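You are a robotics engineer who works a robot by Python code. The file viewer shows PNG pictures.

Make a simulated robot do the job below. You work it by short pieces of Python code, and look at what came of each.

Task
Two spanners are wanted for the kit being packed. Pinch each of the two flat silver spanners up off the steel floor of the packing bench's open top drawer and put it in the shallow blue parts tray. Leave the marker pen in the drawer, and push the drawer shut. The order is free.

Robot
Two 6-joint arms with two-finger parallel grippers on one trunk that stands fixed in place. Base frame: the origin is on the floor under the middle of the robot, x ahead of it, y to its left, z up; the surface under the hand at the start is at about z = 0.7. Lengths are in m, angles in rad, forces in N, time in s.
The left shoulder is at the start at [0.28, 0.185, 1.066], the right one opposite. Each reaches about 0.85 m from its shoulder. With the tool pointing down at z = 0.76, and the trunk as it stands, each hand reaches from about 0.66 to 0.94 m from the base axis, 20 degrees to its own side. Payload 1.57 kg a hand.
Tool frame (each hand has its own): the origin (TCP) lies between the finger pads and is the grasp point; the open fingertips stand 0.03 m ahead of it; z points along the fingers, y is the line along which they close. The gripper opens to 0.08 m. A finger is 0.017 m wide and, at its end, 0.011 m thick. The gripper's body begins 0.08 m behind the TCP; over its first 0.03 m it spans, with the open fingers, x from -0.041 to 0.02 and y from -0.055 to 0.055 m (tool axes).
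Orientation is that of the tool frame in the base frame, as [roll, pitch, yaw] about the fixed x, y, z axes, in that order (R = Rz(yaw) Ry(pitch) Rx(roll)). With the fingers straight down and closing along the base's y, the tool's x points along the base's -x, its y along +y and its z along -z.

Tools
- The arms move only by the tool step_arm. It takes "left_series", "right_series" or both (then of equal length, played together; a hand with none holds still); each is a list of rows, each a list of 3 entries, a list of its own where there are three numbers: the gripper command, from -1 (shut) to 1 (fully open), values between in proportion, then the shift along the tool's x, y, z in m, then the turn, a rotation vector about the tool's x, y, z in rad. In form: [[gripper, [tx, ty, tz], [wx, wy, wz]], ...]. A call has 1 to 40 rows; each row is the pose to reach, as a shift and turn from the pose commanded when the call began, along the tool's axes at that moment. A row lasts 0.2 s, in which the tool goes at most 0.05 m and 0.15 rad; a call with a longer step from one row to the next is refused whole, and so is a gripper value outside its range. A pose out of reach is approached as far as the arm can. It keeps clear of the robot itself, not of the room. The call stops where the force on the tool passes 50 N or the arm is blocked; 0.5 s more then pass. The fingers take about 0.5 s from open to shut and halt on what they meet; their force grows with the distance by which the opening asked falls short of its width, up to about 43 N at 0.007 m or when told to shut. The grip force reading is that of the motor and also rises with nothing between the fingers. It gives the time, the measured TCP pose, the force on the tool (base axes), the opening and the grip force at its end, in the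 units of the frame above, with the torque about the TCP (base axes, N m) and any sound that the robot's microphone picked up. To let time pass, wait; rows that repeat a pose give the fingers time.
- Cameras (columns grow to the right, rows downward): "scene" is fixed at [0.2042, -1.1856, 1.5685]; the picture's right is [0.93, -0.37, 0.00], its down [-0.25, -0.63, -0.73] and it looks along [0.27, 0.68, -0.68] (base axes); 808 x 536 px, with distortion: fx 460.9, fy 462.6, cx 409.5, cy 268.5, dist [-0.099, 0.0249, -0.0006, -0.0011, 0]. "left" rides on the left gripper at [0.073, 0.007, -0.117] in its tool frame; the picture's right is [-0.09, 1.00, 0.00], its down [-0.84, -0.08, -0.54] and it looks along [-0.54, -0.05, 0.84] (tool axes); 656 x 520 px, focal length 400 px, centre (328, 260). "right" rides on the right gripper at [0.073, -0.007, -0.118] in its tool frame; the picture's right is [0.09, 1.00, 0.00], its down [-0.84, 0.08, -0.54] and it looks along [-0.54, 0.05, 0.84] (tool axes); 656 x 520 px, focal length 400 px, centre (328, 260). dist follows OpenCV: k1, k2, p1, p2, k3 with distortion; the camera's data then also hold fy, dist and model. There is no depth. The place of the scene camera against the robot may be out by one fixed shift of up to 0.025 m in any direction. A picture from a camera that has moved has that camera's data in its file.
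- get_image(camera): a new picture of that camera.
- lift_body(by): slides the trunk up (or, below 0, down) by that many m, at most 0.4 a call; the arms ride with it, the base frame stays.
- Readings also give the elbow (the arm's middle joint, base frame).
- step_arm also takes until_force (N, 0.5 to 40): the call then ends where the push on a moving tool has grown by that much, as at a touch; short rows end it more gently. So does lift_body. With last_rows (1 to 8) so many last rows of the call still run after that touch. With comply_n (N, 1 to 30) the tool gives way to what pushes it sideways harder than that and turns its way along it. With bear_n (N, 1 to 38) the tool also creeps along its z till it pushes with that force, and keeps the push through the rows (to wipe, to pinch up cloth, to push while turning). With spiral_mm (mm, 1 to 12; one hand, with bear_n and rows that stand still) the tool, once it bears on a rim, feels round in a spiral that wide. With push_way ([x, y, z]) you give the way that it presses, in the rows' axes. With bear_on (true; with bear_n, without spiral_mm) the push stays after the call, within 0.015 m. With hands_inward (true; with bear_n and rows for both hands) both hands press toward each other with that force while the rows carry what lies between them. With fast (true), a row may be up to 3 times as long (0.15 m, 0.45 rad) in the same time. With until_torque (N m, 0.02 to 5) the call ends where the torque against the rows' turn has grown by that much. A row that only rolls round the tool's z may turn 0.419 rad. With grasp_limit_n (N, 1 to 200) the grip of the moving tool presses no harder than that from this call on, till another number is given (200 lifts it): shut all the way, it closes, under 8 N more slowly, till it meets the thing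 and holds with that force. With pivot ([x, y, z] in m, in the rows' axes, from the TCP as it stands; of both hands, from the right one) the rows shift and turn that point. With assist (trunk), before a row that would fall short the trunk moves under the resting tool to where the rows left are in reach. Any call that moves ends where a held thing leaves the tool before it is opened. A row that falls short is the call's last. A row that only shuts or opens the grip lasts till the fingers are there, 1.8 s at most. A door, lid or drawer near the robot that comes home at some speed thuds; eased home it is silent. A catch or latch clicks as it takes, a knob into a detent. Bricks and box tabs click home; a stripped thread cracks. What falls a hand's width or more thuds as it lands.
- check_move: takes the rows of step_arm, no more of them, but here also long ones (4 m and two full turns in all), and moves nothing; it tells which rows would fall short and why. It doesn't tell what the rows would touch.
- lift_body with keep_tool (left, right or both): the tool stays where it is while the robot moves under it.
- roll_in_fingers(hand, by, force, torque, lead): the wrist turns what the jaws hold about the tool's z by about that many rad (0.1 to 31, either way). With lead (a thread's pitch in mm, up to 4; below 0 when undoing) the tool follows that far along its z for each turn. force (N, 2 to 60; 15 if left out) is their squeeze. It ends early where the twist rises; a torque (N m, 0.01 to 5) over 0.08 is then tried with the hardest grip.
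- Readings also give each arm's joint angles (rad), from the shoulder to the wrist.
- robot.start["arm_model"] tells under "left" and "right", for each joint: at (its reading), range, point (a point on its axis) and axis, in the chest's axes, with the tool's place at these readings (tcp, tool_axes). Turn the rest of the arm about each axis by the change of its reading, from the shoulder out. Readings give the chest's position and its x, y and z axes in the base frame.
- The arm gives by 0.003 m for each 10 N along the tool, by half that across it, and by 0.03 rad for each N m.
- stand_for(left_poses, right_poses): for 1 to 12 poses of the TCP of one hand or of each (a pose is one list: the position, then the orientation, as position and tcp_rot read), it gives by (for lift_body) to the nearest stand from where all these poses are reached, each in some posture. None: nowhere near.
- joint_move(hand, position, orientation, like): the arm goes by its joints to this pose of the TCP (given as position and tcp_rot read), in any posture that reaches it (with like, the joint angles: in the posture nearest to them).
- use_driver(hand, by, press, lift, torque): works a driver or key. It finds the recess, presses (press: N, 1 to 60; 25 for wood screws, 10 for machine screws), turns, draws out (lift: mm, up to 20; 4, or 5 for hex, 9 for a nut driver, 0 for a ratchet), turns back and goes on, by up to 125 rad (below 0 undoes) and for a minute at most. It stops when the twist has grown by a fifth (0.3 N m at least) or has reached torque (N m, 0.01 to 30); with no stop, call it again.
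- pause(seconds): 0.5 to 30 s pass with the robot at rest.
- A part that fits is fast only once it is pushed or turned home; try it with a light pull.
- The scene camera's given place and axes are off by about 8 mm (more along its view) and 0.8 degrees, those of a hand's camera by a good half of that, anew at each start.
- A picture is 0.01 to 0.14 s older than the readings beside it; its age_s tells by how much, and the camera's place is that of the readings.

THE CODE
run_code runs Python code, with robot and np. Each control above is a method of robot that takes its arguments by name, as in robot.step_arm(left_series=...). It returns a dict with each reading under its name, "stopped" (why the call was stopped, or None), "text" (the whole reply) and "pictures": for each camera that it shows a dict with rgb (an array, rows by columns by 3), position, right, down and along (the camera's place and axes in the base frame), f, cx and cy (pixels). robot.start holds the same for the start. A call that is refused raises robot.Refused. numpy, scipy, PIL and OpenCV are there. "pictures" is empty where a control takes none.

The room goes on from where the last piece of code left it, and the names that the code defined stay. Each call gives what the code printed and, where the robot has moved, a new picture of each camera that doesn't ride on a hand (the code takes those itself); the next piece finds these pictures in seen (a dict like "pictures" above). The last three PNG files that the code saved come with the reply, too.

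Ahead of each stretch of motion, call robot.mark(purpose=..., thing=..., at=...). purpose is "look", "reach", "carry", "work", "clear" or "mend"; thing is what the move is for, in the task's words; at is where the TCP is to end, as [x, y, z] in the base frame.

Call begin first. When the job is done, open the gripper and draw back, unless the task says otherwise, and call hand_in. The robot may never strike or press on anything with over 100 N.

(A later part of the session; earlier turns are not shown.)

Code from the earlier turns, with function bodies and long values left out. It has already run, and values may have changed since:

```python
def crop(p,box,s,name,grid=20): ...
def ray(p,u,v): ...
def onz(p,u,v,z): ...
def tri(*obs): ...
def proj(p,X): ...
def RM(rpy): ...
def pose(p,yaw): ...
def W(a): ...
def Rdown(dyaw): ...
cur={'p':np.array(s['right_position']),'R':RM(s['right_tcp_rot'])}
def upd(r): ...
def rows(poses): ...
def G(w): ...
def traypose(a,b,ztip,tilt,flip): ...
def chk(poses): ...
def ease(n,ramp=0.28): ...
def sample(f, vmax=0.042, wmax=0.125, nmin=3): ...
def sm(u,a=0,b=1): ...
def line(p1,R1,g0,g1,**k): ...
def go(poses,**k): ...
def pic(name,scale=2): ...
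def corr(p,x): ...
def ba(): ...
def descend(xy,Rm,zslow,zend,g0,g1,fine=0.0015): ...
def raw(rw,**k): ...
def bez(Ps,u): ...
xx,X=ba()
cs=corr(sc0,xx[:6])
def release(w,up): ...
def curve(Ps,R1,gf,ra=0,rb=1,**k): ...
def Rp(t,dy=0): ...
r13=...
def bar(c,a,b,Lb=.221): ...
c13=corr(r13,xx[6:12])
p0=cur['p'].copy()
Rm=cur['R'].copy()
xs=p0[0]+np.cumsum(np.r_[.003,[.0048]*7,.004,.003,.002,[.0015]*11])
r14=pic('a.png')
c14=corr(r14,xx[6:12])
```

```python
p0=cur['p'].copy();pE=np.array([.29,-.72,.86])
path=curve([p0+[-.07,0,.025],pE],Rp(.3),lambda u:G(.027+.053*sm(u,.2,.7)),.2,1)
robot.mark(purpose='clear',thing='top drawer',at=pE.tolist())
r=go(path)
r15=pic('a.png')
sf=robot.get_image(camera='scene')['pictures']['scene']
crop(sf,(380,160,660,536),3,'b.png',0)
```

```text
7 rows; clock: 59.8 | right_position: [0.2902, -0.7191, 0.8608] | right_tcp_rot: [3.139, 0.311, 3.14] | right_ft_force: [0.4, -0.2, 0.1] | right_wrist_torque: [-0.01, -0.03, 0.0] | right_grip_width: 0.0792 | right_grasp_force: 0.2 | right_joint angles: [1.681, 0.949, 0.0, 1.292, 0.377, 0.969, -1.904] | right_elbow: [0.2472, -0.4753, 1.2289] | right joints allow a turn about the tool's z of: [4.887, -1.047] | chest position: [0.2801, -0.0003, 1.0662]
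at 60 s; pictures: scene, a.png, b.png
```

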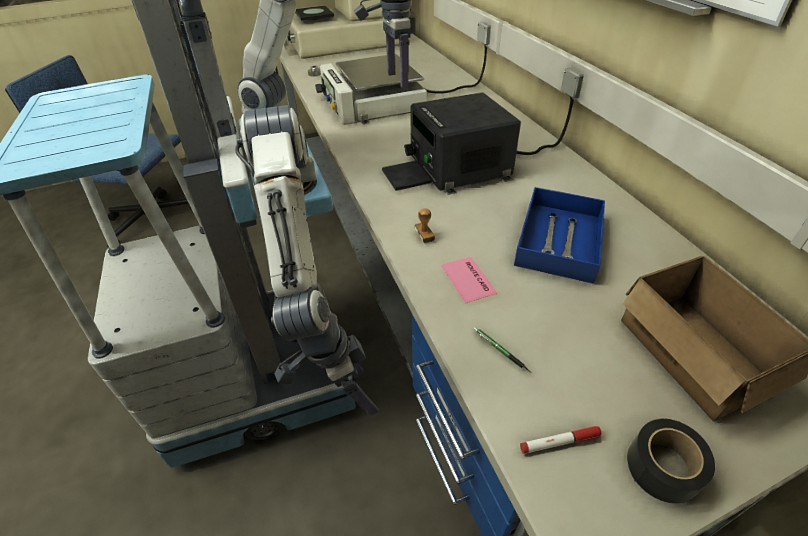

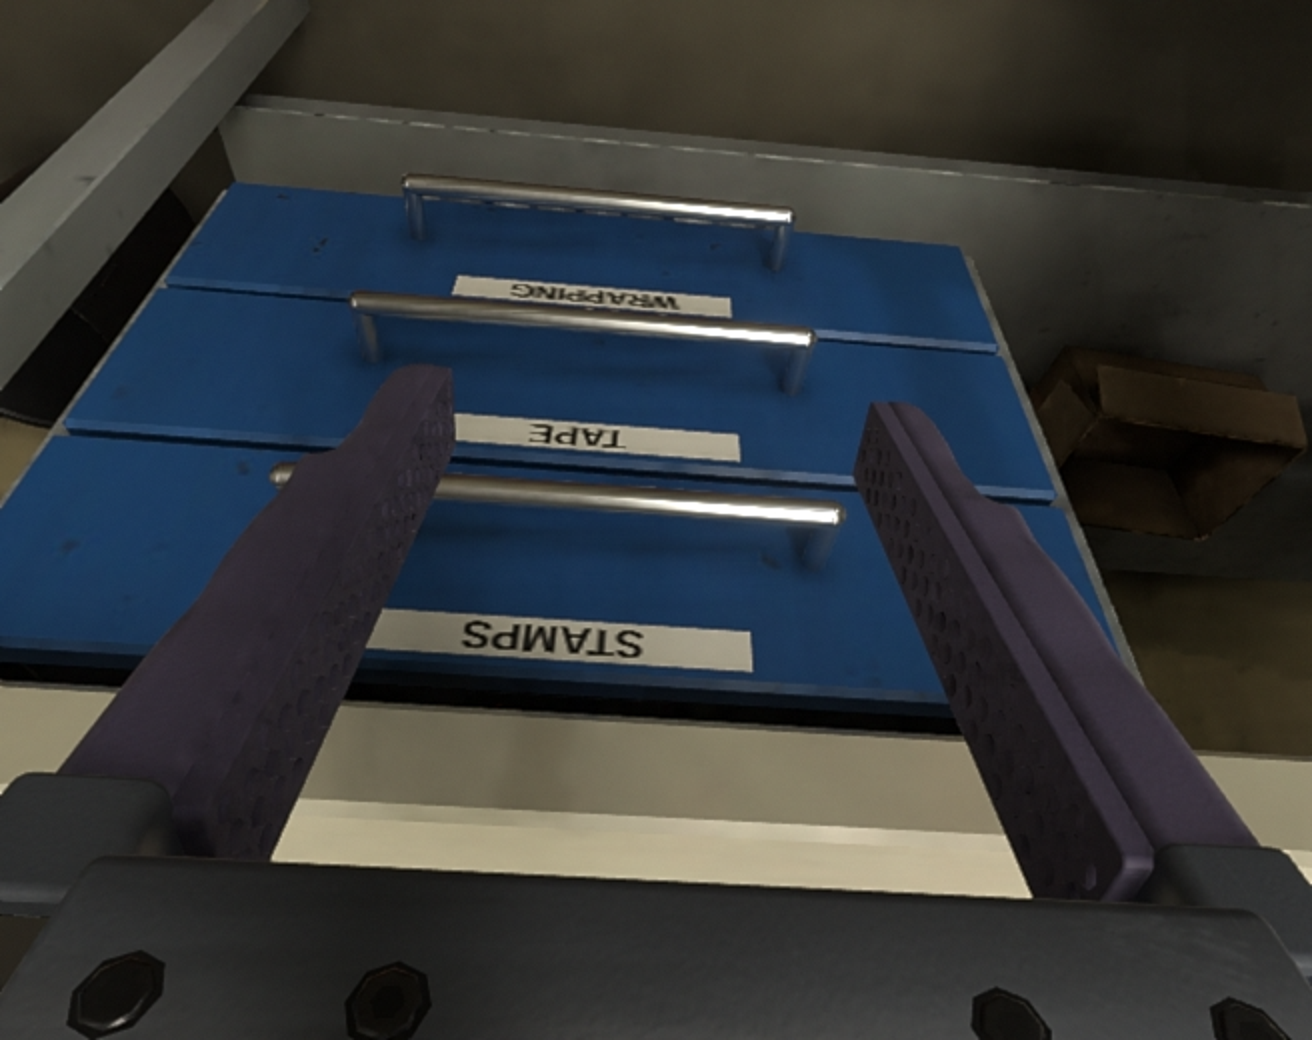

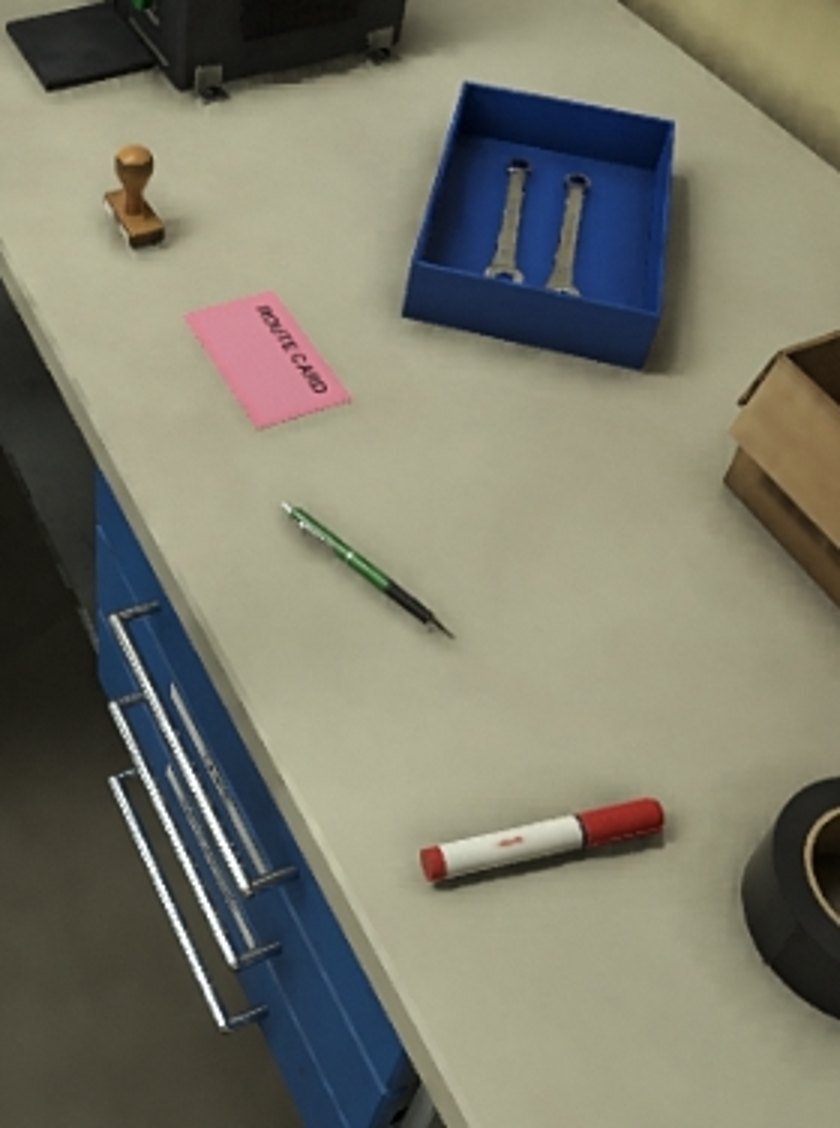

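Request:
hand_in()

```text
Handed in.
```

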